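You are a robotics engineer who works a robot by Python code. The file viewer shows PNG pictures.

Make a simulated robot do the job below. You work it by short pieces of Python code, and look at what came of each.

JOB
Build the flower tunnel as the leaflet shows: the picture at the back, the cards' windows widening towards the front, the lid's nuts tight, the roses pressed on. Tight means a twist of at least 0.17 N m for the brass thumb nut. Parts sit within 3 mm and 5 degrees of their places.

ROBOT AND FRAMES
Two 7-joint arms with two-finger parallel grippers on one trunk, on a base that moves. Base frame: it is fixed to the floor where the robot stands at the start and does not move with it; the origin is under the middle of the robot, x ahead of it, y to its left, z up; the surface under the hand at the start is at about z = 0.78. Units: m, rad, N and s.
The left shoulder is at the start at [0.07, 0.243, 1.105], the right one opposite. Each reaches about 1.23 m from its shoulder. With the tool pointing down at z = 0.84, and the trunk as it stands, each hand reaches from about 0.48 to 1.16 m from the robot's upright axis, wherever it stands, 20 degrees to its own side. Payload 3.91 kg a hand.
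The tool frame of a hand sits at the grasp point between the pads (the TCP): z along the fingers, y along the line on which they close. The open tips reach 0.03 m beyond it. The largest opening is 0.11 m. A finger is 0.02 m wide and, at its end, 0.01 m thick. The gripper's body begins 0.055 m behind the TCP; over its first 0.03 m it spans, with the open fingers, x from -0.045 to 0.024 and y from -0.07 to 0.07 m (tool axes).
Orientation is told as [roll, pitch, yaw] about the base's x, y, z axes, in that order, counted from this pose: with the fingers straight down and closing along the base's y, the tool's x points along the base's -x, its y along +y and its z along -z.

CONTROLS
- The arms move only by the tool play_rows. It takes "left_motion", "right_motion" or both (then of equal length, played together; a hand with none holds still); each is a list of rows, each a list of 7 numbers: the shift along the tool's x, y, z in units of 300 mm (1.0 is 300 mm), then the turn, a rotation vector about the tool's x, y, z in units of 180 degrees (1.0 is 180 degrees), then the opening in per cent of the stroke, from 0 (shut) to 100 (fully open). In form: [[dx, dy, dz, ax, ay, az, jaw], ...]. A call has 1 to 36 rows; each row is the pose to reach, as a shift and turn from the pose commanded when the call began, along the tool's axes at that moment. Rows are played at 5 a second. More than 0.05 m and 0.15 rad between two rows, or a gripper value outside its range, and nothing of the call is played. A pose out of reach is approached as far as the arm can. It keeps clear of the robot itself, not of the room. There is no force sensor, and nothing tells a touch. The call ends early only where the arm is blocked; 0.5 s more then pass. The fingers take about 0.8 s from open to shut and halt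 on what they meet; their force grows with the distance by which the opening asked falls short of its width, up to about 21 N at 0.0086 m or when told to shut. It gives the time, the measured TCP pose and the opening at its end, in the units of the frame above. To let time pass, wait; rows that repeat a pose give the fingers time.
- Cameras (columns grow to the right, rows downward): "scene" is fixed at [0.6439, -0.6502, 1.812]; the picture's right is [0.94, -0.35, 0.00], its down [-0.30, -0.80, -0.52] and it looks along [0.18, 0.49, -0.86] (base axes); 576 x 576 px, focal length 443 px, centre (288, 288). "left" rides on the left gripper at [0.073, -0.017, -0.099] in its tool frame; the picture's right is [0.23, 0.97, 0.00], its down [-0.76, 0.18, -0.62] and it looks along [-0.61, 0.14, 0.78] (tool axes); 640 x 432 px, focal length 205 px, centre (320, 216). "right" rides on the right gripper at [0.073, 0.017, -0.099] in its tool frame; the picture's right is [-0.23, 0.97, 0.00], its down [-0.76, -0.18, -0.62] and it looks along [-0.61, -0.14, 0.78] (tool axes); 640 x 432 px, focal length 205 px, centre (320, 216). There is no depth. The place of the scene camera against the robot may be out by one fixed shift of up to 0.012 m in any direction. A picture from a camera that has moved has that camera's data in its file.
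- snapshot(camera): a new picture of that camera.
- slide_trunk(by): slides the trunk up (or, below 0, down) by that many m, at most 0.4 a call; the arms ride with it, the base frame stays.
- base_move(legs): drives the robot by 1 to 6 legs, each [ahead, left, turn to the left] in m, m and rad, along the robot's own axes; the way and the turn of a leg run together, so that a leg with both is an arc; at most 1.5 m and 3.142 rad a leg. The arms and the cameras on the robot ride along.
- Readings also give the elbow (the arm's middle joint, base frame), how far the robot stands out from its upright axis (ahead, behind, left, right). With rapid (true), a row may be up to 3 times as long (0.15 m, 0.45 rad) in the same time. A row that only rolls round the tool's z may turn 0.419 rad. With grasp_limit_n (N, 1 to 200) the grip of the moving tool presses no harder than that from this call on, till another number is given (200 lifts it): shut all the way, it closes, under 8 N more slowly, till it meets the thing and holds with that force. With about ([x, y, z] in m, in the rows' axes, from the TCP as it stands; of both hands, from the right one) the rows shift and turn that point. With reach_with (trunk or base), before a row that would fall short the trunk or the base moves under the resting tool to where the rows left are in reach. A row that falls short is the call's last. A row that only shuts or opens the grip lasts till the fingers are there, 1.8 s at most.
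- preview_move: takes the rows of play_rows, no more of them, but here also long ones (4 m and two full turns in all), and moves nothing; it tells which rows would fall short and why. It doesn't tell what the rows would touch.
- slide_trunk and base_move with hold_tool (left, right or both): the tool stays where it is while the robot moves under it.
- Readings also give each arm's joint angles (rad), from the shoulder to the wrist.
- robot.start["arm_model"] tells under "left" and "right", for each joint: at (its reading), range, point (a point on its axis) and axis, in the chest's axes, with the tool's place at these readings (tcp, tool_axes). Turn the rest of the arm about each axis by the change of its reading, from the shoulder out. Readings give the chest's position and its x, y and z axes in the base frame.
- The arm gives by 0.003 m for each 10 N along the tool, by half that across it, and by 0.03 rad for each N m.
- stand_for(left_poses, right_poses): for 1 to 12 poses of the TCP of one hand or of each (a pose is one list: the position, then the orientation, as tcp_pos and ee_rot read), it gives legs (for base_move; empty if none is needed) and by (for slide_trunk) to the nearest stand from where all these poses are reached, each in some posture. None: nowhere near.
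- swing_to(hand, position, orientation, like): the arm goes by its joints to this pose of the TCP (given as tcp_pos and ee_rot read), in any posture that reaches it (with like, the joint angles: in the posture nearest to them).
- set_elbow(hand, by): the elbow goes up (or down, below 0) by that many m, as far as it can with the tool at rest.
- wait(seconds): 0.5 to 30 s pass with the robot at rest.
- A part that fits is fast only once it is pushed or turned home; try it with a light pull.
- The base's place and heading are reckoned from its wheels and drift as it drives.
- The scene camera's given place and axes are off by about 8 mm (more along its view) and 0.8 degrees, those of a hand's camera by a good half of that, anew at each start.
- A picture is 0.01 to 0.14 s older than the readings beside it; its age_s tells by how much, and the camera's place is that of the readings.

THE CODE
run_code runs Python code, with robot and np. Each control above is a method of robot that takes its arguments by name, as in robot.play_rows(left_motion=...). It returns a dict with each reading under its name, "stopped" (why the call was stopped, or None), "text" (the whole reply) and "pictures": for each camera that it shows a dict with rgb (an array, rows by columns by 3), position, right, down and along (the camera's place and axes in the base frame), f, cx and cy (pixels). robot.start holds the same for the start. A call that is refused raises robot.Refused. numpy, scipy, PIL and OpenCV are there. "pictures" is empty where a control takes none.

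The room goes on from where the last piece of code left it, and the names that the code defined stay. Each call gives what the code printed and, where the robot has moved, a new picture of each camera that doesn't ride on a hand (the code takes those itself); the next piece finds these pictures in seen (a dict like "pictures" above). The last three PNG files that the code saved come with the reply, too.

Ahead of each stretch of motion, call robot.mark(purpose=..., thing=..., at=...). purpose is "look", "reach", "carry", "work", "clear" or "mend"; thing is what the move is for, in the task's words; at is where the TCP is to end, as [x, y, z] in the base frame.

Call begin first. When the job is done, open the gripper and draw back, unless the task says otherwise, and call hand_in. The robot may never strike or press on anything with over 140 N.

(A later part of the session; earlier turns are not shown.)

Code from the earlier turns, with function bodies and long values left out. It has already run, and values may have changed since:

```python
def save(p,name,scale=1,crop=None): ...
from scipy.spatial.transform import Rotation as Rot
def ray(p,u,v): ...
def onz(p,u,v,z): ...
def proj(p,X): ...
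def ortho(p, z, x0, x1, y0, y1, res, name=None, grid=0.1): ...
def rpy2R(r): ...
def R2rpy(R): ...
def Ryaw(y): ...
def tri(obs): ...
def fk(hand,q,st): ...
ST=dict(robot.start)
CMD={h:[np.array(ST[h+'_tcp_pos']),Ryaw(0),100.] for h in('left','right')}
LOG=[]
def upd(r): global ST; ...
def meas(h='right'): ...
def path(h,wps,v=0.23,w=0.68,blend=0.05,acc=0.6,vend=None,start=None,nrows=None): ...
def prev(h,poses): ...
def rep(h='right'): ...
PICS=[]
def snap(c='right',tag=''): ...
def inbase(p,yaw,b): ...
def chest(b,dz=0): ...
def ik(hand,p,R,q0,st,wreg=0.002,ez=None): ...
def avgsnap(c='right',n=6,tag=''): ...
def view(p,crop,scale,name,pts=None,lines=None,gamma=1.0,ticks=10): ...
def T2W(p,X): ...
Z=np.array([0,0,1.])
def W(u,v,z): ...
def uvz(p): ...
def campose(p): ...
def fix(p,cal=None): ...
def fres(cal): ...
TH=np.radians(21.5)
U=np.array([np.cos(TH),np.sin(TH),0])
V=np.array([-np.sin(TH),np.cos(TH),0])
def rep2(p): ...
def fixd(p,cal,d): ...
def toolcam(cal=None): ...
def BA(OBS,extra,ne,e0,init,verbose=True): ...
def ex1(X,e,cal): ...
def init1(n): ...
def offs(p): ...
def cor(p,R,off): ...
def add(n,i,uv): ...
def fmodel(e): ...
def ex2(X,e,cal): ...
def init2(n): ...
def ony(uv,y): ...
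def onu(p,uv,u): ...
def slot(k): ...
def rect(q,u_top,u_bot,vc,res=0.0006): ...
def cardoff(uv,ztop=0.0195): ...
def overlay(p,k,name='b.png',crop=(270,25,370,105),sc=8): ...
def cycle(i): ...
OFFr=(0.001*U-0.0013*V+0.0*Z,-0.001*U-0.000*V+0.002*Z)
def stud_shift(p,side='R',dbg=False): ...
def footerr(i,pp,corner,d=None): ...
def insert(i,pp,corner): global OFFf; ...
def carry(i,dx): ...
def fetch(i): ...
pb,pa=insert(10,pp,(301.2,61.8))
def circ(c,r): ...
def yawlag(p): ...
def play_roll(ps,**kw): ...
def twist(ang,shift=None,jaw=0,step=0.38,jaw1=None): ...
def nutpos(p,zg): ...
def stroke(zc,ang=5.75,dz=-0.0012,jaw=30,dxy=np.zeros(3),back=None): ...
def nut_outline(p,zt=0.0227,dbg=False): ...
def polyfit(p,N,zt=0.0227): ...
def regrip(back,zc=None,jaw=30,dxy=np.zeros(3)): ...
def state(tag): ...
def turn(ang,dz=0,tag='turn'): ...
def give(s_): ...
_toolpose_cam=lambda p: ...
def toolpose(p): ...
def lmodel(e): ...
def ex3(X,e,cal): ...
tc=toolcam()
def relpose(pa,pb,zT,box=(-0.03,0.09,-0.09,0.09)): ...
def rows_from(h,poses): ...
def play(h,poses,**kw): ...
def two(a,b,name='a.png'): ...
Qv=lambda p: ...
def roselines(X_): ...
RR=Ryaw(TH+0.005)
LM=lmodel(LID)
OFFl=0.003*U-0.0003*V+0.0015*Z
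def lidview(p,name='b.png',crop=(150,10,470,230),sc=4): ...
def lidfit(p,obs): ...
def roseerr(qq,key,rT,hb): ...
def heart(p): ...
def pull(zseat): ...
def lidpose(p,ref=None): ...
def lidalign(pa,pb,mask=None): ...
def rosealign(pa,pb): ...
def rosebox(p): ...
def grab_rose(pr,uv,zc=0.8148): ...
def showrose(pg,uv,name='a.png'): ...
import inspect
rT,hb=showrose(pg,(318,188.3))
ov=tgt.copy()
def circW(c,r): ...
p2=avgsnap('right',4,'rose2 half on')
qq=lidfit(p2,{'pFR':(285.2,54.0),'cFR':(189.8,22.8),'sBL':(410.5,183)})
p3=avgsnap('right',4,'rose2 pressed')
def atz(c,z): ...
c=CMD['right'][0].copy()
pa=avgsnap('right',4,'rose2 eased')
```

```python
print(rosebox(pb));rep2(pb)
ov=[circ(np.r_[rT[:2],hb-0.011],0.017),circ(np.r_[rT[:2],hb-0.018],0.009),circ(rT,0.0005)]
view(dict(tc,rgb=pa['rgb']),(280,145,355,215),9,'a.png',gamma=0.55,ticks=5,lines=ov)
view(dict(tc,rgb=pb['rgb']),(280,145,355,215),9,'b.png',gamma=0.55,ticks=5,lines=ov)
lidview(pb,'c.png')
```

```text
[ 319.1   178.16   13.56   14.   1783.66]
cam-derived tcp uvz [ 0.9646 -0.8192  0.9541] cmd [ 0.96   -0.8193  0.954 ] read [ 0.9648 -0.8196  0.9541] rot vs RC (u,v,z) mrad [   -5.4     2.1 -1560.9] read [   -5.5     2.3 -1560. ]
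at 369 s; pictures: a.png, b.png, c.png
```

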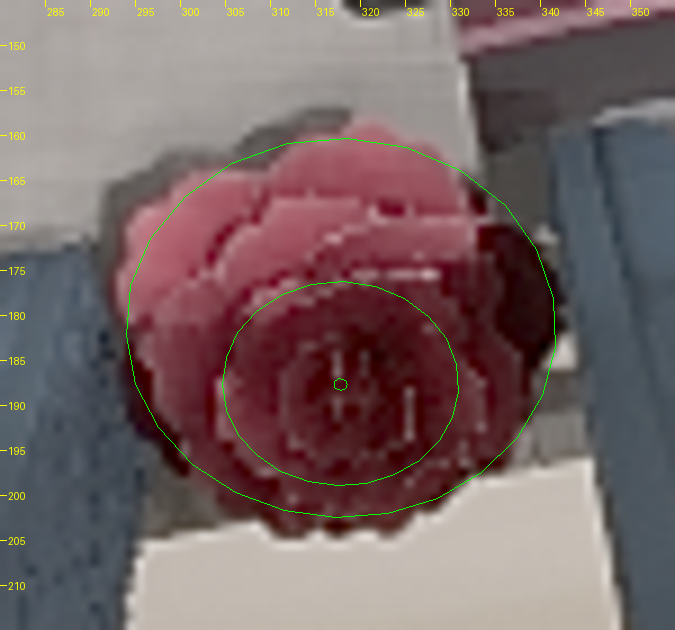

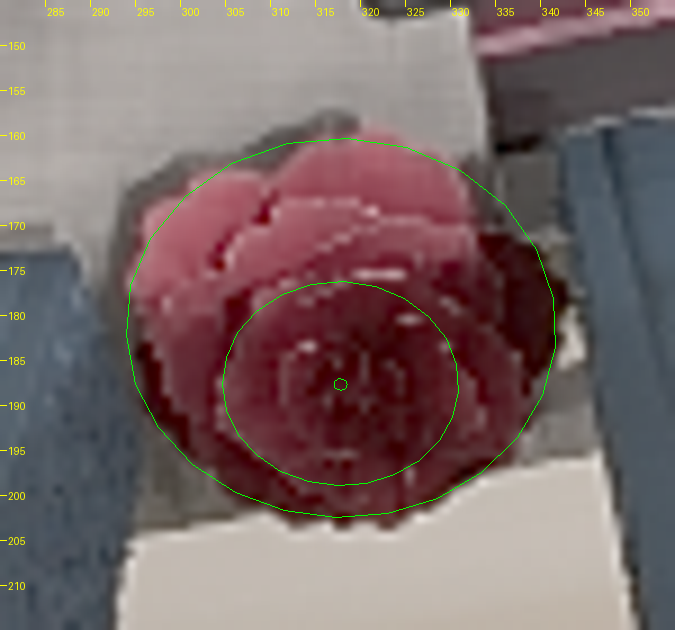

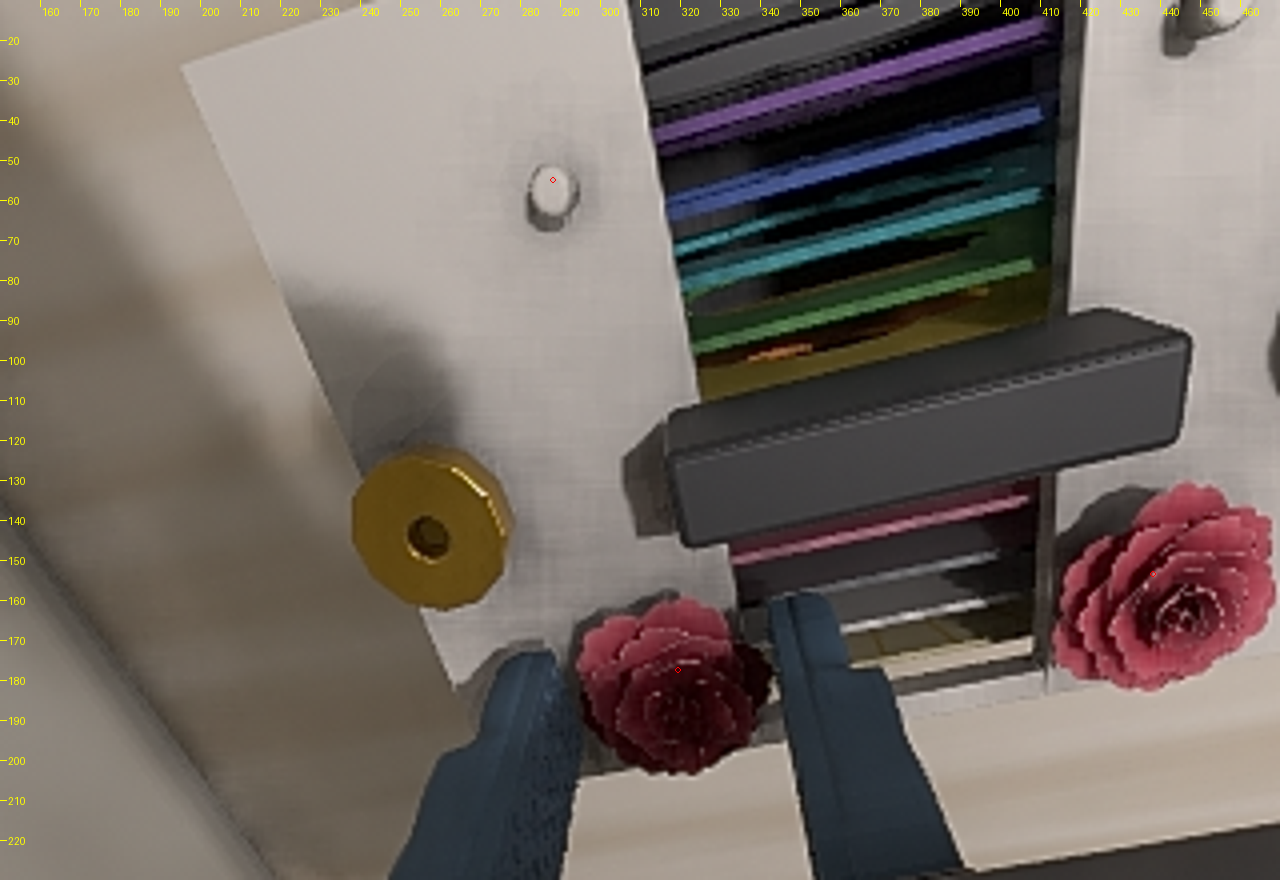

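```python
import types
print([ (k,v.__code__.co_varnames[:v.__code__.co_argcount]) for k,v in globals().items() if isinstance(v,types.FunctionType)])
print(robot.start['arm_model']['right'])
print({k:v for k,v in ST.items() if k not in('pictures','text')})
```

```text
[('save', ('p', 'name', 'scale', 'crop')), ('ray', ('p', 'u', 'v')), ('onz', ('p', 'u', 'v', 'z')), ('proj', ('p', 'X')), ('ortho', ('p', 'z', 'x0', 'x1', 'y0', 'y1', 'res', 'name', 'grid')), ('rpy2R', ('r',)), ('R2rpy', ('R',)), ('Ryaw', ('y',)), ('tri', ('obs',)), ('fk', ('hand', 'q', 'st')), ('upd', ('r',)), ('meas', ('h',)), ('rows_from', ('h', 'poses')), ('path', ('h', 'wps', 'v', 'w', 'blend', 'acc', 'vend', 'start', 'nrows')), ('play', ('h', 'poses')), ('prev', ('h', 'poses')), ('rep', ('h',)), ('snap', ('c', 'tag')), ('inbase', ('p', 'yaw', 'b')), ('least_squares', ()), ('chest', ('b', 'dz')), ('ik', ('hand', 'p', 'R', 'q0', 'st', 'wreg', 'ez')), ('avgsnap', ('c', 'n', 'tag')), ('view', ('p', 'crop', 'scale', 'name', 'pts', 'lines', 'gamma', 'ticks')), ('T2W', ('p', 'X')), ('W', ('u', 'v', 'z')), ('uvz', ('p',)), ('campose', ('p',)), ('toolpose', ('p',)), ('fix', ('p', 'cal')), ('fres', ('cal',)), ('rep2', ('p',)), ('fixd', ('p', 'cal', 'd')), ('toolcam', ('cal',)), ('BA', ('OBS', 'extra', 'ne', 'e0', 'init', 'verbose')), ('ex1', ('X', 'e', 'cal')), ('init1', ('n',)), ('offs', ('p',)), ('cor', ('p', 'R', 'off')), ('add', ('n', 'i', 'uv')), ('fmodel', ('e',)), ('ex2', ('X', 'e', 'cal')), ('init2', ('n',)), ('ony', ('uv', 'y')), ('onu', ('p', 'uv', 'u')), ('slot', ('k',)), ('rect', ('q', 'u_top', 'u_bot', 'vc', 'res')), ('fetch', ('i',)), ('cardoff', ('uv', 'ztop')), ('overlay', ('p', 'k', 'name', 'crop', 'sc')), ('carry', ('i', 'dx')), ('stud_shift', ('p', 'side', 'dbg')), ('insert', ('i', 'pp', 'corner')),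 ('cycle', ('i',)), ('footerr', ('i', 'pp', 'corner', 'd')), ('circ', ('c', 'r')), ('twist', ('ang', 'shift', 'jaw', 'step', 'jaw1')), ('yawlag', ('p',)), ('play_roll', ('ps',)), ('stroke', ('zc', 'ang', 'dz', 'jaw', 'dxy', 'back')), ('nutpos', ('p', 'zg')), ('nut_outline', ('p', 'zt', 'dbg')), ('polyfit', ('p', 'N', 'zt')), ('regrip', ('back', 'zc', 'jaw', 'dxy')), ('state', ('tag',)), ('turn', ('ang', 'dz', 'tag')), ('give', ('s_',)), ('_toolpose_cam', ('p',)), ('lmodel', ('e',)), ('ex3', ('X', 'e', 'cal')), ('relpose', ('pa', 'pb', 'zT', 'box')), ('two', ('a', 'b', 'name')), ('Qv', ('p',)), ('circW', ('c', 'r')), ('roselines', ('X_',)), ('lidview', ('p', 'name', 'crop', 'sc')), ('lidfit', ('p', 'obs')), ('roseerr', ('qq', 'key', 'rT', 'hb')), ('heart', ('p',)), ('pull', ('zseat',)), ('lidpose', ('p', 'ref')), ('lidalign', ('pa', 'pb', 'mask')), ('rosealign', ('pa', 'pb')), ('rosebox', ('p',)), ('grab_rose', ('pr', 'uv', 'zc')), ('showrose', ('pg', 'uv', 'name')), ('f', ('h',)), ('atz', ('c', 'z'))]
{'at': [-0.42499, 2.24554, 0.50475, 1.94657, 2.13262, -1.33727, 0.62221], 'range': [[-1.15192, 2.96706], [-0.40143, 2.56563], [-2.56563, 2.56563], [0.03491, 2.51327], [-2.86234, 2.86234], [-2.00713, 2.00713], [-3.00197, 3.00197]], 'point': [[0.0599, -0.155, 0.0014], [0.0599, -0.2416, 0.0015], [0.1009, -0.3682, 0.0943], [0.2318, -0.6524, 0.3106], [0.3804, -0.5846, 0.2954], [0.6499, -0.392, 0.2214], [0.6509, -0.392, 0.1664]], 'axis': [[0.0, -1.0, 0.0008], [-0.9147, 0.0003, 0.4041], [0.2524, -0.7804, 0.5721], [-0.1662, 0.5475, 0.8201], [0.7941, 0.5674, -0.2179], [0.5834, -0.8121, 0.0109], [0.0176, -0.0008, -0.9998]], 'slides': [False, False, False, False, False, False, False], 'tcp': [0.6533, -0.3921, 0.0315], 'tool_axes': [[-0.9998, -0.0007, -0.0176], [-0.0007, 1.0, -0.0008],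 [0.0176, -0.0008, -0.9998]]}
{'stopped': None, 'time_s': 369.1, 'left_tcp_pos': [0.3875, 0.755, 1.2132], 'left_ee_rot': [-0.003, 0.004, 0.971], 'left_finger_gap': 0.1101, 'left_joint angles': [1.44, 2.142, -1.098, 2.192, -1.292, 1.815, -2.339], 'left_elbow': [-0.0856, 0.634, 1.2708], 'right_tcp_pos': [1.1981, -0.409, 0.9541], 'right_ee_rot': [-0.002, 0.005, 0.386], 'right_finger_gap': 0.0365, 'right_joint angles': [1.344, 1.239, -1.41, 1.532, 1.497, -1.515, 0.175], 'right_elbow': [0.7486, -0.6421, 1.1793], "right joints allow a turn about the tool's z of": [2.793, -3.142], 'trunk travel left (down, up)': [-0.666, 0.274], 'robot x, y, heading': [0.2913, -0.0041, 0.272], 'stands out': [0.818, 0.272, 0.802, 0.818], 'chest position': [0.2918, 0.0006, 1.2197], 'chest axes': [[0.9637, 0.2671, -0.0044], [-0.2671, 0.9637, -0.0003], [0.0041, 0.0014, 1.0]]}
at 369 s; pictures: none, as the robot has not moved
```

```python
for s in LOG:
    if 'right_tcp_pos' in s:
        t=uvz(np.array(s['right_tcp_pos']))
        if t[1]>-0.4: print(s['time_s'],t.round(3),round(s['right_ee_rot'][2],2),'elb',uvz(np.array(s['right_elbow'])).round(3),s['right_joint angles'],s['chest position'][2])
def simpath(ps,q0=None,wreg=0.002):
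    q=np.array(q0 if q0 is not None else ST['right_joint angles']);out=[]
    for p_,R_,j in ps:
        q,e,pts=ik('right',p_,R_,q,ST,wreg);out.append((q,e,pts))
    return out
c=CMD['right'][0]
ps=path('right',[(atz(c,1.04),RR,45),(W(0.80,-0.40,1.05),RR,45),(W(0.701,0.2,1.0),RR,45),(W(0.701,0.2,0.818),RR,45)],blend=[0.05,0.15,0.08])
o=simpath(ps)
for p_,(q,e,pts) in list(zip(ps,o))[::2]: print(uvz(p_[0]).round(3),q.round(2),round(e,4),uvz(pts[3]).round(3))
```

```text
22.3 [ 0.859 -0.081  1.069] 1.94 elb [ 0.801 -0.578  1.206] [1.524, 0.391, -1.445, 2.046, 1.576, -1.684, -0.017] 1.2242
24.6 [0.876 0.087 0.965] 1.95 elb [ 0.845 -0.418  1.151] [1.433, 0.084, -1.557, 1.784, 1.435, -1.602, 0.021] 1.2211
26.5 [0.875 0.085 0.915] 1.95 elb [ 0.839 -0.416  1.125] [1.389, 0.084, -1.611, 1.775, 1.368, -1.55, 0.017] 1.2236
42.5 [ 0.743 -0.061  0.919] 1.95 elb [ 0.79  -0.563  1.086] [1.302, 0.363, -1.58, 2.227, 1.304, -1.637, 0.182] 1.2245
56.9 [0.811 0.087 0.918] 1.94 elb [ 0.833 -0.416  1.09 ] [1.318, 0.086, -1.571, 1.892, 1.319, -1.621, 0.126] 1.2269
71.8 [ 0.711 -0.064  0.918] 1.94 elb [ 0.798 -0.56   1.105] [1.337, 0.356, -1.635, 2.288, 1.306, -1.606, 0.262] 1.2249
86.1 [ 0.843 -0.062  0.917] 1.94 elb [ 0.794 -0.566  1.09 ] [1.309, 0.365, -1.531, 2.035, 1.323, -1.628, -0.016] 1.2211
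100.6 [0.776 0.087 0.918] 1.94 elb [ 0.834 -0.416  1.094] [1.335, 0.077, -1.592, 1.958, 1.332, -1.621, 0.204] 1.221
116.0 [ 0.876 -0.066  0.919] 1.95 elb [ 0.801 -0.565  1.118] [1.367, 0.365, -1.571, 1.97, 1.361, -1.576, -0.073] 1.2217
131.9 [0.709 0.085 0.919] 1.95 elb [ 0.835 -0.401  1.09 ] [1.332, 0.056, -1.62, 2.075, 1.323, -1.634, 0.34] 1.2197
147.7 [ 0.807 -0.064  0.917] 1.95 elb [ 0.795 -0.571  1.105] [1.34, 0.374, -1.578, 2.112, 1.328, -1.6, 0.056] 1.2221
164.3 [0.742 0.085 0.919] 1.95 elb [ 0.838 -0.411  1.11 ] [1.368, 0.068, -1.627, 2.021, 1.351, -1.592, 0.276] 1.2192
181.2 [0.842 0.087 0.919] 1.95 elb [ 0.835 -0.419  1.1  ] [1.342, 0.086, -1.569, 1.838, 1.34, -1.607, 0.066] 1.2228
197.7 [ 0.774 -0.064  0.92 ] 1.95 elb [ 0.793 -0.568  1.095] [1.325, 0.37, -1.571, 2.178, 1.318, -1.627, 0.12] 1.2192
278.6 [ 0.692 -0.25   1.017] 0.11 elb [ 0.677 -0.749  1.143] [1.367, 0.777, -1.393, 2.52, 1.511, -1.714, 1.885] 1.2178
280.6 [ 0.673 -0.206  0.875] 0.15 elb [ 0.681 -0.708  1.049] [1.166, 0.684, -1.597, 2.463, 1.154, -1.641, 1.885] 1.2211
282.7 [ 0.673 -0.21   0.815] 0.15 elb [ 0.667 -0.709  1.022] [1.108, 0.695, -1.665, 2.416, 1.044, -1.585, 1.852] 1.2199
[ 0.96  -0.819  0.974] [ 1.36  1.23 -1.4   1.52  1.5  -1.54  0.17] 0.0 [ 0.462 -0.871  1.183]
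[ 0.951 -0.796  1.036] [ 1.42  1.25 -1.37  1.59  1.53 -1.63  0.22] 0.0 [ 0.457 -0.873  1.199]
[ 0.92  -0.714  1.043] [ 1.42  1.27 -1.37  1.78  1.54 -1.64  0.4 ] 0.0 [ 0.447 -0.876  1.2  ]
[ 0.887 -0.629  1.045] [ 1.42  1.26 -1.37  1.96  1.55 -1.64  0.58] 0.0 [ 0.452 -0.874  1.199]
[ 0.855 -0.543  1.047] [ 1.42  1.21 -1.37  2.1   1.56 -1.65  0.78] 0.0 [ 0.475 -0.867  1.197]
[ 0.825 -0.457  1.047] [ 1.43  1.13 -1.38  2.22  1.57 -1.66  0.98] 0.0 [ 0.519 -0.851  1.192]
[ 0.8   -0.37   1.045] [ 1.43  0.99 -1.39  2.3   1.56 -1.67  1.19] 0.0 [ 0.583 -0.818  1.185]
[ 0.781 -0.281  1.04 ] [ 1.44  0.82 -1.41  2.33  1.55 -1.68  1.39] 0.0 [ 0.658 -0.763  1.176]
[ 0.765 -0.191  1.033] [ 1.44  0.63 -1.43  2.31  1.53 -1.69  1.57] 0.0 [ 0.729 -0.687  1.167]
[ 0.751 -0.101  1.025] [ 1.43  0.43 -1.46  2.26  1.51 -1.69  1.71] 0.0 [ 0.786 -0.597  1.159]
[ 0.736 -0.011  1.018] [ 1.43  0.24 -1.49  2.18  1.49 -1.69  1.82] 0.0 [ 0.823 -0.501  1.152]
[0.721 0.079 1.01 ] [ 1.43  0.06 -1.51  2.06  1.47 -1.68  1.88] 0.0 [ 0.841 -0.404  1.147]
[0.707 0.162 0.996] [ 1.41 -0.1  -1.54  1.93  1.45 -1.67  1.91] 0.0 [ 0.841 -0.318  1.141]
[0.701 0.199 0.939] [ 1.36 -0.16 -1.61  1.85  1.37 -1.62  1.9 ] 0.0 [ 0.833 -0.284  1.112]
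[0.701 0.2   0.854] [ 1.29 -0.16 -1.72  1.81  1.28 -1.54  1.88] 0.0 [ 0.822 -0.285  1.07 ]
[0.701 0.2   0.818] [ 1.25 -0.16 -1.76  1.78  1.24 -1.51  1.87] 0.0 [ 0.817 -0.285  1.052]
at 369 s; pictures: none, as the robot has not moved
```

```python
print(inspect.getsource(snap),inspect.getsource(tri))
for i,pp in enumerate(PICS):
    try:
        t=uvz(np.array(pp['position']))
        if t[1]>-0.45: print(i,pp.get('tag'),pp.get('cam'),t.round(3),np.round(uvz(np.array(pp['along'])),2))
    except Exception as e: print(i,e)
```

```text
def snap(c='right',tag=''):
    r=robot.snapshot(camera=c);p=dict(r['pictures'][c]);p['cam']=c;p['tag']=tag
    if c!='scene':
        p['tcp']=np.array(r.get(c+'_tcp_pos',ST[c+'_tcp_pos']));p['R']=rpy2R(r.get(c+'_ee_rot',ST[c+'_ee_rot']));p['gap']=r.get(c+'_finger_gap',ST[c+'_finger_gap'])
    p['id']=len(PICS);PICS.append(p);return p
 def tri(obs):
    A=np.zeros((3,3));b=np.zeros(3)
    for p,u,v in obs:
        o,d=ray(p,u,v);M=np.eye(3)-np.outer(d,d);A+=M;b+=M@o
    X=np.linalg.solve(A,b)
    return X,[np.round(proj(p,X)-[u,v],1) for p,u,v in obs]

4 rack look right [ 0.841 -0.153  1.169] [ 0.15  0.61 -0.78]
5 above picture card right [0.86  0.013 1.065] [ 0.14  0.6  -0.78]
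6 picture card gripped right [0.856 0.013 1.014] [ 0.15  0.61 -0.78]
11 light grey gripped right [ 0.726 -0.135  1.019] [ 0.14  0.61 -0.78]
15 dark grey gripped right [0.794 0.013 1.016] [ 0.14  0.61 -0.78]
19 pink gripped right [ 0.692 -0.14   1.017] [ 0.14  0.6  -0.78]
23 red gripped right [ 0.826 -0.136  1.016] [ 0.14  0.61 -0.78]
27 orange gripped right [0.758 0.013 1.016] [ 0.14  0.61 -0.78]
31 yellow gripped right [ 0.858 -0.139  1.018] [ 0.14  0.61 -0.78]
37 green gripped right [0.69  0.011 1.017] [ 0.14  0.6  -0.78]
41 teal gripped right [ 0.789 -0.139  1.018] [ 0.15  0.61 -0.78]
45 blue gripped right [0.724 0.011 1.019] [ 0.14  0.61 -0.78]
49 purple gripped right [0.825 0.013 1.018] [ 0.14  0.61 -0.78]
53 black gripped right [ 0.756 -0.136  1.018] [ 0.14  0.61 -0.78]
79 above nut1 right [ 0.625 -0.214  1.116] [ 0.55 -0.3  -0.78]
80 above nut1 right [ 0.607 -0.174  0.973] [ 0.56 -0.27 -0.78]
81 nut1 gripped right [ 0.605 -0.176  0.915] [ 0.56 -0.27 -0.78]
at 369 s; pictures: none, as the robot has not moved
```

```python
def gridpts(): return None
view(fix(PICS[4]),(0,0,640,432),2,'a.png',gamma=0.9)
view(fix(PICS[5]),(0,0,640,432),2,'b.png',gamma=0.9)
sc=avgsnap('scene',4,'scene')
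view(sc,(130,30,440,270),4,'c.png',gamma=0.9)
print(uvz(np.array(sc['position'])))
```

```text
[ 0.36079677 -0.84094764  1.812     ]
at 369 s; pictures: a.png, b.png, c.png
```

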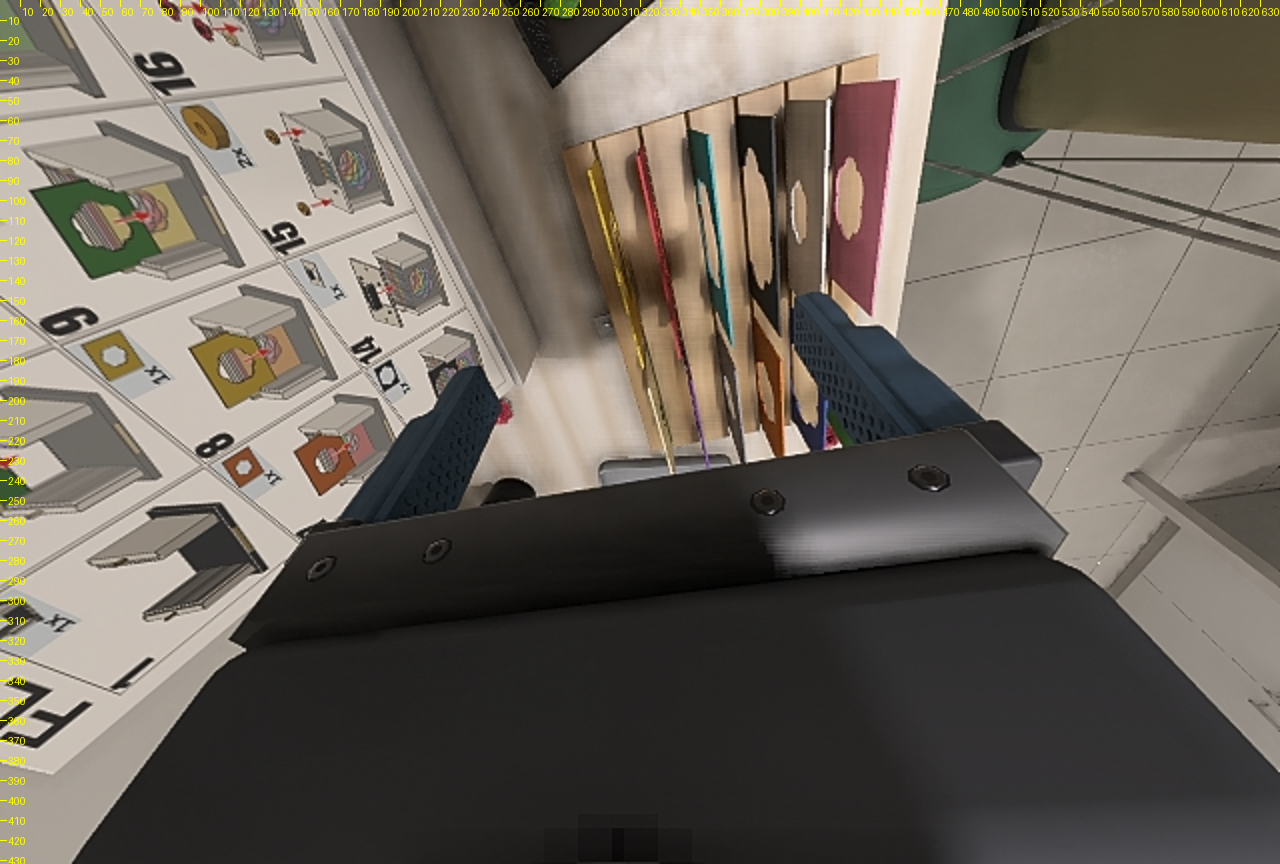

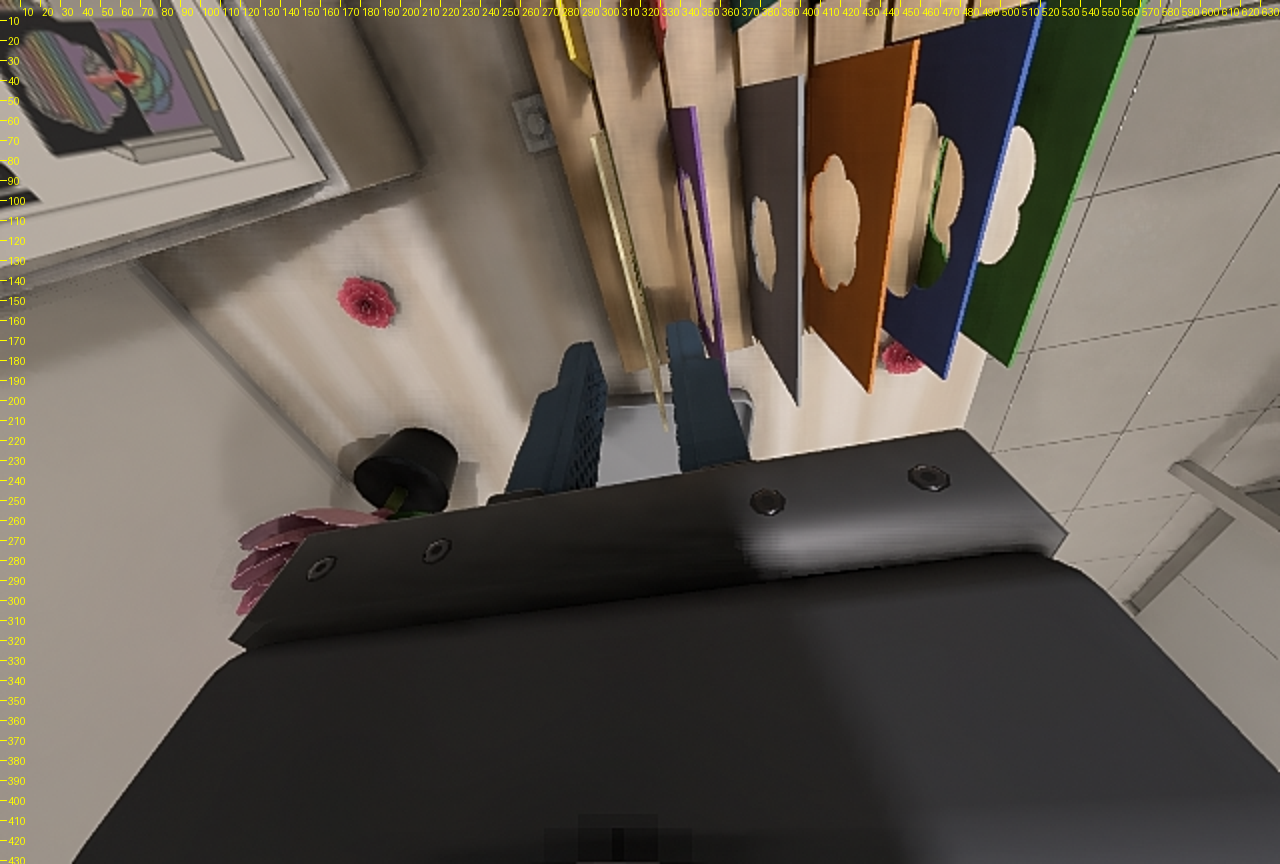

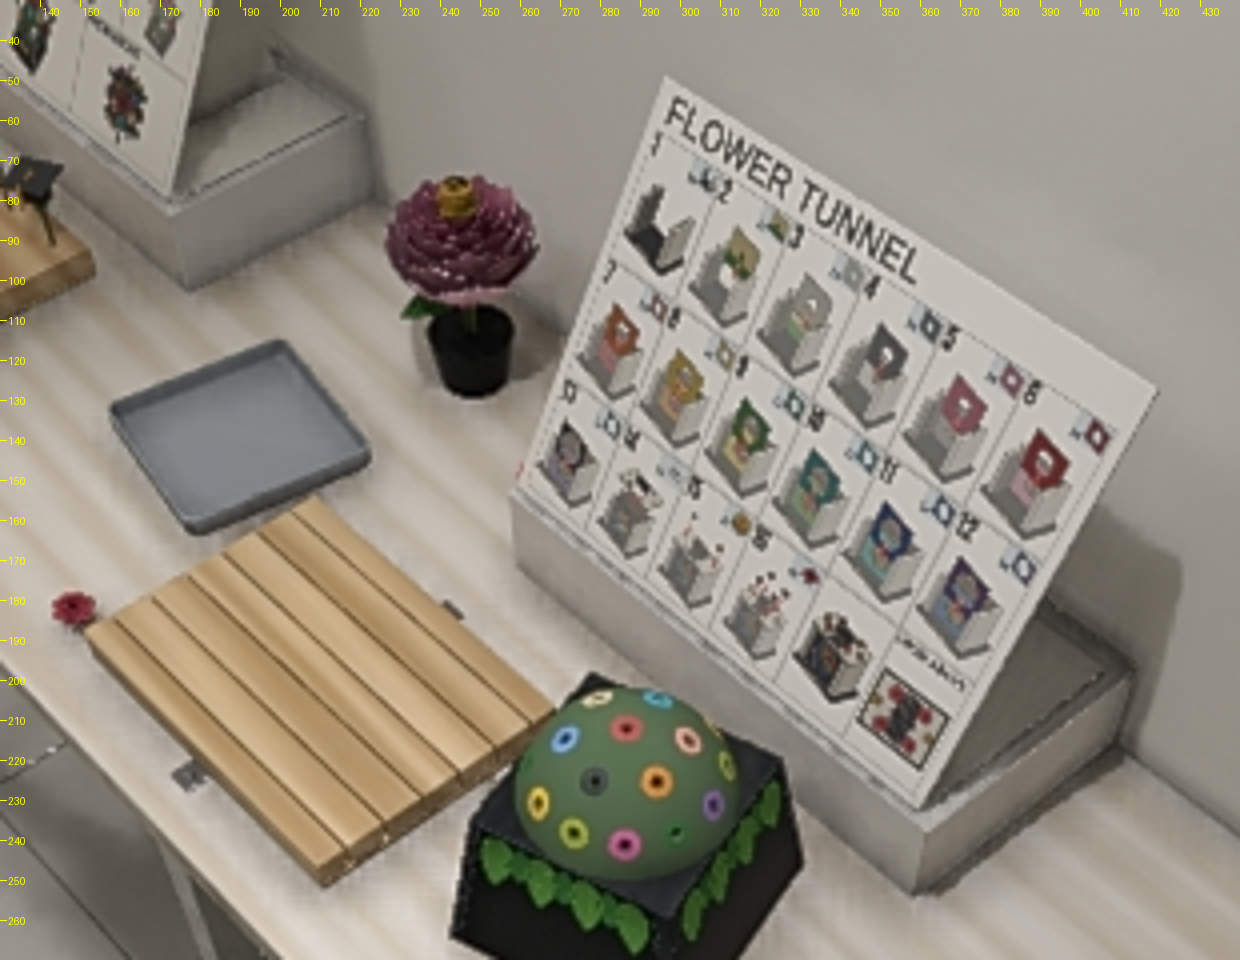

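```python
q4,q5=fix(PICS[4]),fix(PICS[5])
for n,o in {'TL':[(q4,26.5,387),(sc,296.2,48.7)],'BL':[(q5,163.5,90),(sc,259.5,151.5)],'boxFLtop':[(q5,174,96),(q4,261,192),(sc,258,154)],'boxFLfoot':[(q5,212,86),(q4,269.5,172),(sc,259.5,171)],'roseB':[(q5,183.5,151.5),(q4,252,206.5)],'roseA':[(q5,452,179),(sc,148.5,181.5)]}.items():
    X,res=tri(o);print(n,uvz(X).round(3),res)
print('TR',uvz(onz(sc,419.7,127,1.2)).round(3),[uvz(onz(sc,419.7,127,z)).round(3) for z in (1.15,1.18)])
print('BR',uvz(onz(sc,359,231,0.875)).round(3))
print('pot foot',uvz(onz(sc,248.5,122,0.781)).round(3),uvz(onz(q5,205,228,0.781)).round(3))
for z in (0.92,0.95,0.98): print('dahlia',z,uvz(onz(sc,245.5,88,z)).round(3),uvz(onz(sc,227,91,z)).round(3),uvz(onz(sc,264.5,89,z)).round(3),uvz(onz(sc,244,77,z)).round(3))
```

```text
TL [1.159 0.02  1.123] [array([-0.4, -0.9]), array([-0.2, -0.3])]
BL [1.001 0.012 0.861] [array([-5.5,  1.5]), array([-0.9,  1.2])]
boxFLtop [0.996 0.018 0.852] [array([-0.8,  0.4]), array([-2.8, -0.5]), array([-1.7,  0.6])]
boxFLfoot [0.994 0.017 0.779] [array([-3.6, -0.9]), array([-2.3,  0.6]), array([-2.2,  1.4])]
roseB [1.049 0.074 0.81 ] [array([ 1.3, -1.2]), array([-0.7,  0.8])]
roseA [0.703 0.2   0.799] [array([-0.8, -1.4]), array([-0.6, -0.6])]
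TR [ 1.07  -0.456  1.2  ] [array([ 1.128, -0.424,  1.15 ]), array([ 1.094, -0.443,  1.18 ])]
BR [ 1.    -0.412  0.875]
pot foot [1.128 0.226 0.781] [1.126 0.219 0.781]
dahlia 0.92 [1.122 0.218 0.92 ] [1.068 0.245 0.92 ] [1.165 0.173 0.92 ] [1.155 0.267 0.92 ]
dahlia 0.95 [1.097 0.182 0.95 ] [1.044 0.209 0.95 ] [1.138 0.139 0.95 ] [1.129 0.229 0.95 ]
dahlia 0.98 [1.071 0.147 0.98 ] [1.021 0.172 0.98 ] [1.111 0.105 0.98 ] [1.102 0.192 0.98 ]
at 369 s; pictures: none, as the robot has not moved
```

```python
def boxpts(x0,x1,y0,y1,z0,z1,d=0.008):
    g=np.stack(np.meshgrid(np.linspace(x0,x1,max(2,int((x1-x0)/d)+1)),np.linspace(y0,y1,max(2,int((y1-y0)/d)+1)),np.linspace(z0,z1,max(2,int((z1-z0)/d)+1))),-1).reshape(-1,3);return g
HB={'body':boxpts(-0.045,0.024,-0.07,0.07,-0.085,-0.055,0.012),'body2':boxpts(-0.045,0.045,-0.055,0.055,-0.14,-0.085,0.014),'cam':boxpts(0.03,0.10,-0.015,0.05,-0.14,-0.08,0.012),'fing':np.r_[boxpts(-0.01,0.01,-0.037,0.037,-0.0,0.03),boxpts(-0.012,0.012,-0.048,0.048,-0.055,0.0)]}
UVZ=np.array([U,V,Z])
def sdbox(P,lo,hi):
    d=np.maximum(np.array(lo)-P,P-np.array(hi));return np.linalg.norm(np.maximum(d,0),axis=1)+np.minimum(d.max(1),0)
def obst(Pw):
    P=Pw@UVZ.T;o={}
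    a=np.array([0.998,0,0.856]);e=np.array([0.161,0,0.267]);L=np.linalg.norm(e);e/=L;n=np.array([e[2],0,-e[0]])
    Q=np.stack([(P-a)@e,P[:,1],(P-a)@n],1);o['leaflet']=sdbox(Q,[0,-0.42,0],[L,0.02,0.004])
    o['box']=sdbox(P,[0.994,-0.42,0.7],[1.207,0.02,0.856])
    r=np.hypot(P[:,0]-1.125,P[:,1]-0.222)-0.066;o['dahlia']=np.hypot(np.maximum(r,0),np.maximum(P[:,2]-0.96,0))
    o['wall']=1.207-P[:,0]
    o['dome']=np.minimum(np.linalg.norm(P-[0.845,-0.29,0.90],axis=1)-0.075,sdbox(P,[0.76,-0.38,0.7],[0.94,-0.20,0.90]))
    o['rack']=sdbox(P,[0.68,-0.137,0.7],[0.90,0.163,0.812])
    return o
def clear(p_,R_,pts=None):
    out={}
    parts={k:(p_+v@R_.T,0) for k,v in HB.items()}
    parts['wrist']=(np.array([p_-R_[:,2]*s for s in np.linspace(0.14,0.19,4)]),0.048)
    if pts is not None:
        parts['fore']=(np.linspace(pts[3],pts[5],25),0.052);parts['elbow']=(np.array([pts[3]]),0.062);parts['upper']=(np.linspace(pts[1],pts[3],20),0.062)
    for k,(P,r) in parts.items():
        for n,d in obst(P).items():
            m=d.min()-r
            if n not in out or m<out[n][0]: out[n]=(round(float(m),3),k)
    return out
def Rlean(phi,th):  # camera towards (-cos phi, sin phi) in uv, wrist leaning to the camera's side by th
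    return Ryaw(TH-phi)@Rot.from_rotvec([0,-th,0]).as_matrix()
print(uvz(Rlean(0.7,0.4)[:,0]).round(2),uvz(Rlean(0.7,0.4)[:,2]).round(2))
def stup(dz):
    s=dict(ST);s['chest position']=list(np.array(ST['chest position'])+[0,0,dz]);return s
for dz in (0,0.12,0.2):
    s=stup(dz)
    q,e,pts=ik('right',W(0.701,0.2,0.818),Ryaw(TH+np.pi/2),np.array([1.25,-0.16,-1.76,1.78,1.24,-1.51,0.3]),s)
    print(dz,'A',q.round(2),uvz(pts[3]).round(3),clear(W(0.701,0.2,0.818),Ryaw(TH+np.pi/2),pts))
s=stup(0.12)
for th in (0,15,25,35):
  for phi in (0,30,45,60,75,90):
    R_=Rlean(np.radians(phi),np.radians(th));p_=W(1.061,0.078,0.793)-0.025*R_[:,2]
    q,e,pts=ik('right',p_,R_,np.array([1.25,0.1,-1.6,1.3,1.24,-1.51,1.5+np.radians(phi)]),s)
    cl=clear(p_,R_,pts)
    print(th,phi,q.round(2),round(e,4),uvz(pts[3]).round(2),{k:v for k,v in cl.items() if v[0]<0.05})
```

```text
[-0.7   0.59 -0.39] [ 0.3  -0.25 -0.92]
0 A [ 1.25 -0.16 -1.76  1.78  1.24 -1.51  0.3 ] [ 0.816 -0.285  1.051] {'leaflet': (0.194, 'elbow'), 'box': (0.202, 'upper'), 'dahlia': (0.288, 'body'), 'wall': (0.329, 'upper'), 'dome': (0.017, 'upper'), 'rack': (0.026, 'fing')}
0.12 A [ 1.14 -0.16 -1.88  1.66  1.12 -1.39  0.26] [ 0.793 -0.281  1.113] {'leaflet': (0.247, 'upper'), 'box': (0.265, 'upper'), 'dahlia': (0.288, 'body'), 'wall': (0.352, 'elbow'), 'dome': (0.083, 'upper'), 'rack': (0.026, 'fing')}
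0.2 A [ 1.06 -0.18 -1.95  1.55  1.06 -1.31  0.22] [ 0.772 -0.273  1.155] {'leaflet': (0.276, 'body'), 'box': (0.273, 'body'), 'dahlia': (0.288, 'body'), 'wall': (0.373, 'elbow'), 'dome': (0.129, 'upper'), 'rack': (0.026, 'fing')}
0 0 [ 1.17 -0.06 -1.64  1.08  1.23 -1.35  1.09] 0.0 [ 0.8  -0.33  1.13] {'leaflet': (0.002, 'fore'), 'box': (0.01, 'fing'), 'dahlia': (0.01, 'body')}
0 30 [ 1.17 -0.06 -1.64  1.08  1.23 -1.35  1.61] 0.0 [ 0.8  -0.33  1.13] {'leaflet': (-0.002, 'body'), 'box': (0.01, 'fing'), 'dahlia': (0.021, 'body')}
0 45 [ 1.17 -0.06 -1.64  1.08  1.23 -1.35  1.87] 0.0 [ 0.8  -0.33  1.13] {'leaflet': (0.001, 'body2'), 'box': (0.016, 'fing'), 'dahlia': (0.018, 'body')}
0 60 [ 1.17 -0.06 -1.64  1.08  1.23 -1.35  2.13] 0.0 [ 0.8  -0.33  1.13] {'leaflet': (-0.001, 'body2'), 'box': (0.017, 'body'), 'dahlia': (0.012, 'cam')}
0 75 [ 1.17 -0.06 -1.64  1.08  1.23 -1.35  2.4 ] 0.0 [ 0.8  -0.33  1.13] {'leaflet': (-0.0, 'body'), 'box': (0.017, 'body'), 'dahlia': (0.0, 'cam')}
0 90 [ 1.17 -0.06 -1.64  1.08  1.23 -1.35  2.66] 0.0 [ 0.8  -0.33  1.13] {'leaflet': (0.002, 'fore'), 'box': (0.021, 'body'), 'dahlia': (0.0, 'cam')}
15 0 [ 1.2  -0.02 -1.73  1.24  1.   -1.23  1.3 ] 0.0 [ 0.81 -0.36  1.14] {'leaflet': (-0.001, 'body'), 'box': (0.008, 'body'), 'dahlia': (0.019, 'body')}
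15 30 [ 1.21 -0.08 -1.77  1.17  1.04 -1.34  1.8 ] 0.0 [ 0.81 -0.33  1.15] {'leaflet': (0.001, 'body'), 'box': (0.014, 'fing'), 'dahlia': (0.021, 'body')}
15 45 [ 1.22 -0.11 -1.77  1.12  1.07 -1.39  2.03] 0.0 [ 0.81 -0.31  1.15] {'leaflet': (-0.002, 'body'), 'box': (0.02, 'fing'), 'dahlia': (0.011, 'body')}
15 60 [ 1.22 -0.14 -1.76  1.06  1.12 -1.44  2.25] 0.0 [ 0.81 -0.3   1.15] {'leaflet': (0.004, 'body'), 'box': (0.026, 'body'), 'dahlia': (0.005, 'body')}
15 75 [ 1.21 -0.16 -1.75  1.    1.16 -1.49  2.47] 0.0 [ 0.81 -0.28  1.15] {'leaflet': (0.021, 'body'), 'box': (0.031, 'body'), 'dahlia': (0.0, 'body2')}
15 90 [ 1.2  -0.18 -1.73  0.94  1.2  -1.52  2.67] 0.0 [ 0.81 -0.27  1.15] {'leaflet': (0.032, 'fore'), 'box': (0.044, 'body'), 'dahlia': (0.0, 'body2')}
25 0 [ 1.2   0.   -1.79  1.32  0.81 -1.2   1.45] 0.0 [ 0.81 -0.37  1.14] {'leaflet': (-0.002, 'body'), 'box': (-0.001, 'body'), 'dahlia': (0.027, 'body'), 'rack': (0.043, 'cam')}
25 30 [ 1.24 -0.1  -1.85  1.2   0.91 -1.37  1.93] 0.0 [ 0.82 -0.32  1.16] {'leaflet': (-0.001, 'body'), 'box': (0.016, 'fing'), 'dahlia': (0.021, 'body')}
25 45 [ 1.24 -0.15 -1.85  1.12  0.98 -1.45  2.13] 0.0 [ 0.81 -0.29  1.16] {'leaflet': (0.004, 'body'), 'box': (0.024, 'fing'), 'dahlia': (0.011, 'body')}
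25 60 [ 1.23 -0.19 -1.85  1.03  1.05 -1.52  2.31] 0.0 [ 0.81 -0.27  1.16] {'leaflet': (0.02, 'body'), 'box': (0.03, 'fing'), 'dahlia': (0.0, 'body')}
25 75 [ 1.22 -0.24 -1.82  0.93  1.12 -1.58  2.48] 0.0 [ 0.8  -0.24  1.16] {'leaflet': (0.037, 'body'), 'box': (0.038, 'fing'), 'dahlia': (-0.006, 'wrist')}
25 90 [ 1.2  -0.27 -1.79  0.82  1.18 -1.63  2.66] 0.0 [ 0.8  -0.22  1.15] {'box': (0.047, 'fing'), 'dahlia': (-0.023, 'wrist')}
35 0 [ 1.2   0.01 -1.84  1.38  0.6  -1.19  1.59] 0.0 [ 0.81 -0.38  1.14] {'leaflet': (-0.001, 'body'), 'box': (-0.003, 'body'), 'dahlia': (0.038, 'body'), 'rack': (0.021, 'cam')}
35 30 [ 1.25 -0.13 -1.93  1.22  0.78 -1.42  2.03] 0.0 [ 0.82 -0.3   1.17] {'leaflet': (0.002, 'body'), 'box': (0.018, 'body'), 'dahlia': (0.021, 'body'), 'rack': (0.031, 'cam')}
35 45 [ 1.26 -0.2  -1.94  1.11  0.89 -1.51  2.2 ] 0.0 [ 0.81 -0.26  1.17] {'leaflet': (0.017, 'body'), 'box': (0.024, 'fing'), 'dahlia': (0.011, 'body')}
35 60 [ 1.24 -0.26 -1.93  0.98  0.99 -1.59  2.35] 0.0 [ 0.8  -0.23  1.16] {'leaflet': (0.035, 'body'), 'box': (0.03, 'fing'), 'dahlia': (0.0, 'body')}
35 75 [ 1.22 -0.32 -1.9   0.83  1.07 -1.67  2.48] 0.0 [ 0.79 -0.2   1.16] {'box': (0.038, 'fing'), 'dahlia': (-0.018, 'fore')}
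35 90 [ 1.19 -0.37 -1.86  0.66  1.14 -1.73  2.61] 0.0001 [ 0.78 -0.17  1.15] {'box': (0.047, 'fing'), 'dahlia': (-0.043, 'wrist')}
at 369 s; pictures: none, as the robot has not moved
```

```python
c=CMD['right'][0].copy()
robot.mark(purpose='clear',thing='rose',at=[float(x) for x in meas()[0]+0.12*Z])
r=play('right',[(c,RR,40)],grasp_limit_n=200);rep()
z0=ST['chest position'][2];m0=meas()[0]
r=upd(robot.slide_trunk(by=0.12));print(r['stopped'],ST['chest position'],ST['trunk travel left (down, up)'])
CMD['right'][0]=CMD['right'][0]+np.array([0,0,meas()[0][2]-m0[2]]);rep()
if 'left' in CMD: CMD['left'][0]=meas('left')[0]
p=avgsnap('right',4,'two roses on');rep2(p)
q=fix(p);ls=[]
for k in('pBL','pBR'):
    b=LM[k].copy();b[2]=0.9123;ls+=[circW(b+0.011*Z,0.017),circW(b+0.0175*Z,0.0005)]
view(q,(230,0,420,160),6,'a.png',gamma=0.85,lines=ls,pts=[LM['pFL'],LM['pFR']])
```

```text
t 369.9 right [ 1.1972 -0.4097  0.955 ] [-0.001, 0.007, 0.386] gap 0.0444 err mm [3.7 0.8 1. ] mrad [-3.5  6.1  5.8] q [1.346, 1.239, -1.41, 1.529, 1.497, -1.518, 0.173] elb [0.7486, -0.6421, 1.1793]
None [0.2922, 0.0012, 1.3402] [-0.786, 0.154]
t 372.1 right [ 1.1988 -0.408   1.074 ] [-0.001, 0.007, 0.386] gap 0.0444 err mm [5.3 2.5 1. ] mrad [-3.5  6.1  5.8] q [1.337, 1.237, -1.401, 1.529, 1.496, -1.518, 0.171] elb [0.7515, -0.6434, 1.3019]
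cam-derived tcp uvz [ 0.9654 -0.82    1.0744] cmd [ 0.96   -0.8193  1.073 ] read [ 0.9659 -0.819   1.074 ] rot vs RC (u,v,z) mrad [   -5.5     4.4 -1560.4] read [   -6.3     4.7 -1560. ]
at 372 s; pictures: scene, a.png
```

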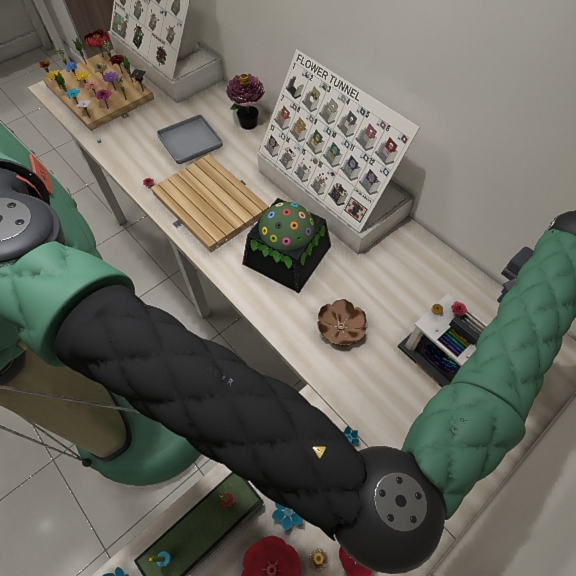

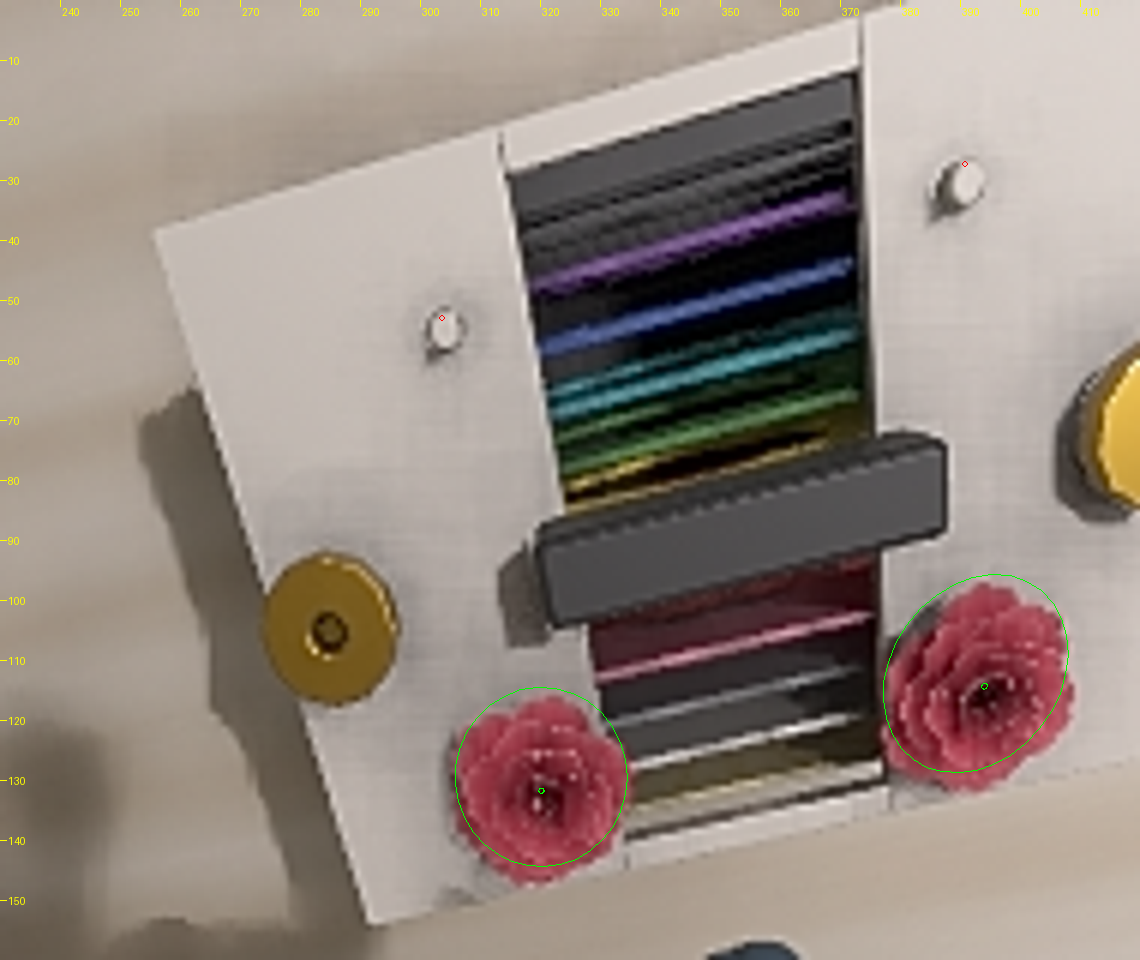

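```python
RA=Ryaw(TH+np.pi/2)
print(np.round(uvz(OFFr[0] if isinstance(OFFr,(tuple,list)) else OFFr[:3])*1e3,1))
gA=W(0.702,0.200,0.872)
c=CMD['right'][0]
ps=path('right',[(W(0.79,-0.32,1.06),Ryaw(TH+0.85),43),(atz(gA,1.0)-0.003*U,RA,45),(gA-0.003*U,RA,45,0.15)],blend=[0.15,0.11])
o=simpath(ps)
worst={}
for (p_,R_,j),(q,e,pts) in zip(ps,o):
    for k,v in clear(p_,R_,pts).items():
        if k not in worst or v[0]<worst[k][0]: worst[k]=v
print(len(ps),worst,o[-1][0].round(2),uvz(o[-1][2][3]).round(3));print(prev('right',ps))
```

```text
[ 1.  -1.3  0. ]
29 {'leaflet': (0.214, 'fing'), 'box': (0.226, 'fing'), 'dahlia': (0.29, 'body'), 'wall': (0.201, 'fore'), 'dome': (0.051, 'fing'), 'rack': (0.04, 'fing')} [ 1.14 -0.15 -1.79  1.73  1.13 -1.49  0.26] [ 0.795 -0.288  1.116]
every row is in reach
at 372 s; pictures: scene
```

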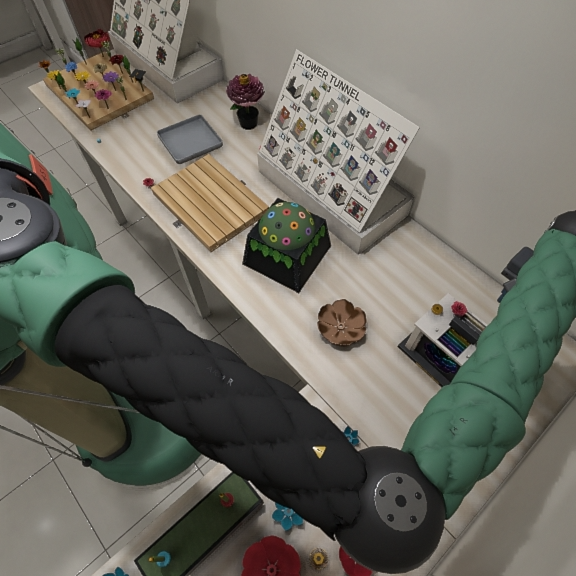

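```python
robot.mark(purpose='reach',thing='rose',at=[float(x) for x in W(0.702,0.2,0.818)])
r=play('right',ps);rep();print('elbow',uvz(np.array(ST['right_elbow'])).round(3),ST['chest position'])
pr=avgsnap('right',4,'above rose3');rep2(pr)
q=fix(pr);print(proj(q,W(0.702,0.2,0.799)))
view(q,(260,110,380,210),8,'a.png',gamma=0.7,ticks=5)
view(q,(0,0,640,432),2,'b.png',gamma=0.85)
```

```text
t 378.8 right [0.5793 0.44   0.8732] [0.002, 0.01, 1.95] gap 0.0496 err mm [ 2.2 -2.3  1.2] mrad [-10.   -1.8   3.9] q [1.15, -0.138, -1.792, 1.756, 1.129, -1.504, 0.281] elb [0.8527, 0.0187, 1.1168]
elbow [ 0.8   -0.295  1.117] [0.2903, 0.0102, 1.3411]
cam-derived tcp uvz [0.7003 0.1971 0.8733] cmd [0.699 0.2   0.872] read [0.7003 0.1971 0.8732] rot vs RC (u,v,z) mrad [-8.3  1.8  2.2] read [-10.    2.    3.9]
[316.81641995 158.58671024]
at 379 s; pictures: scene, a.png, b.png
```

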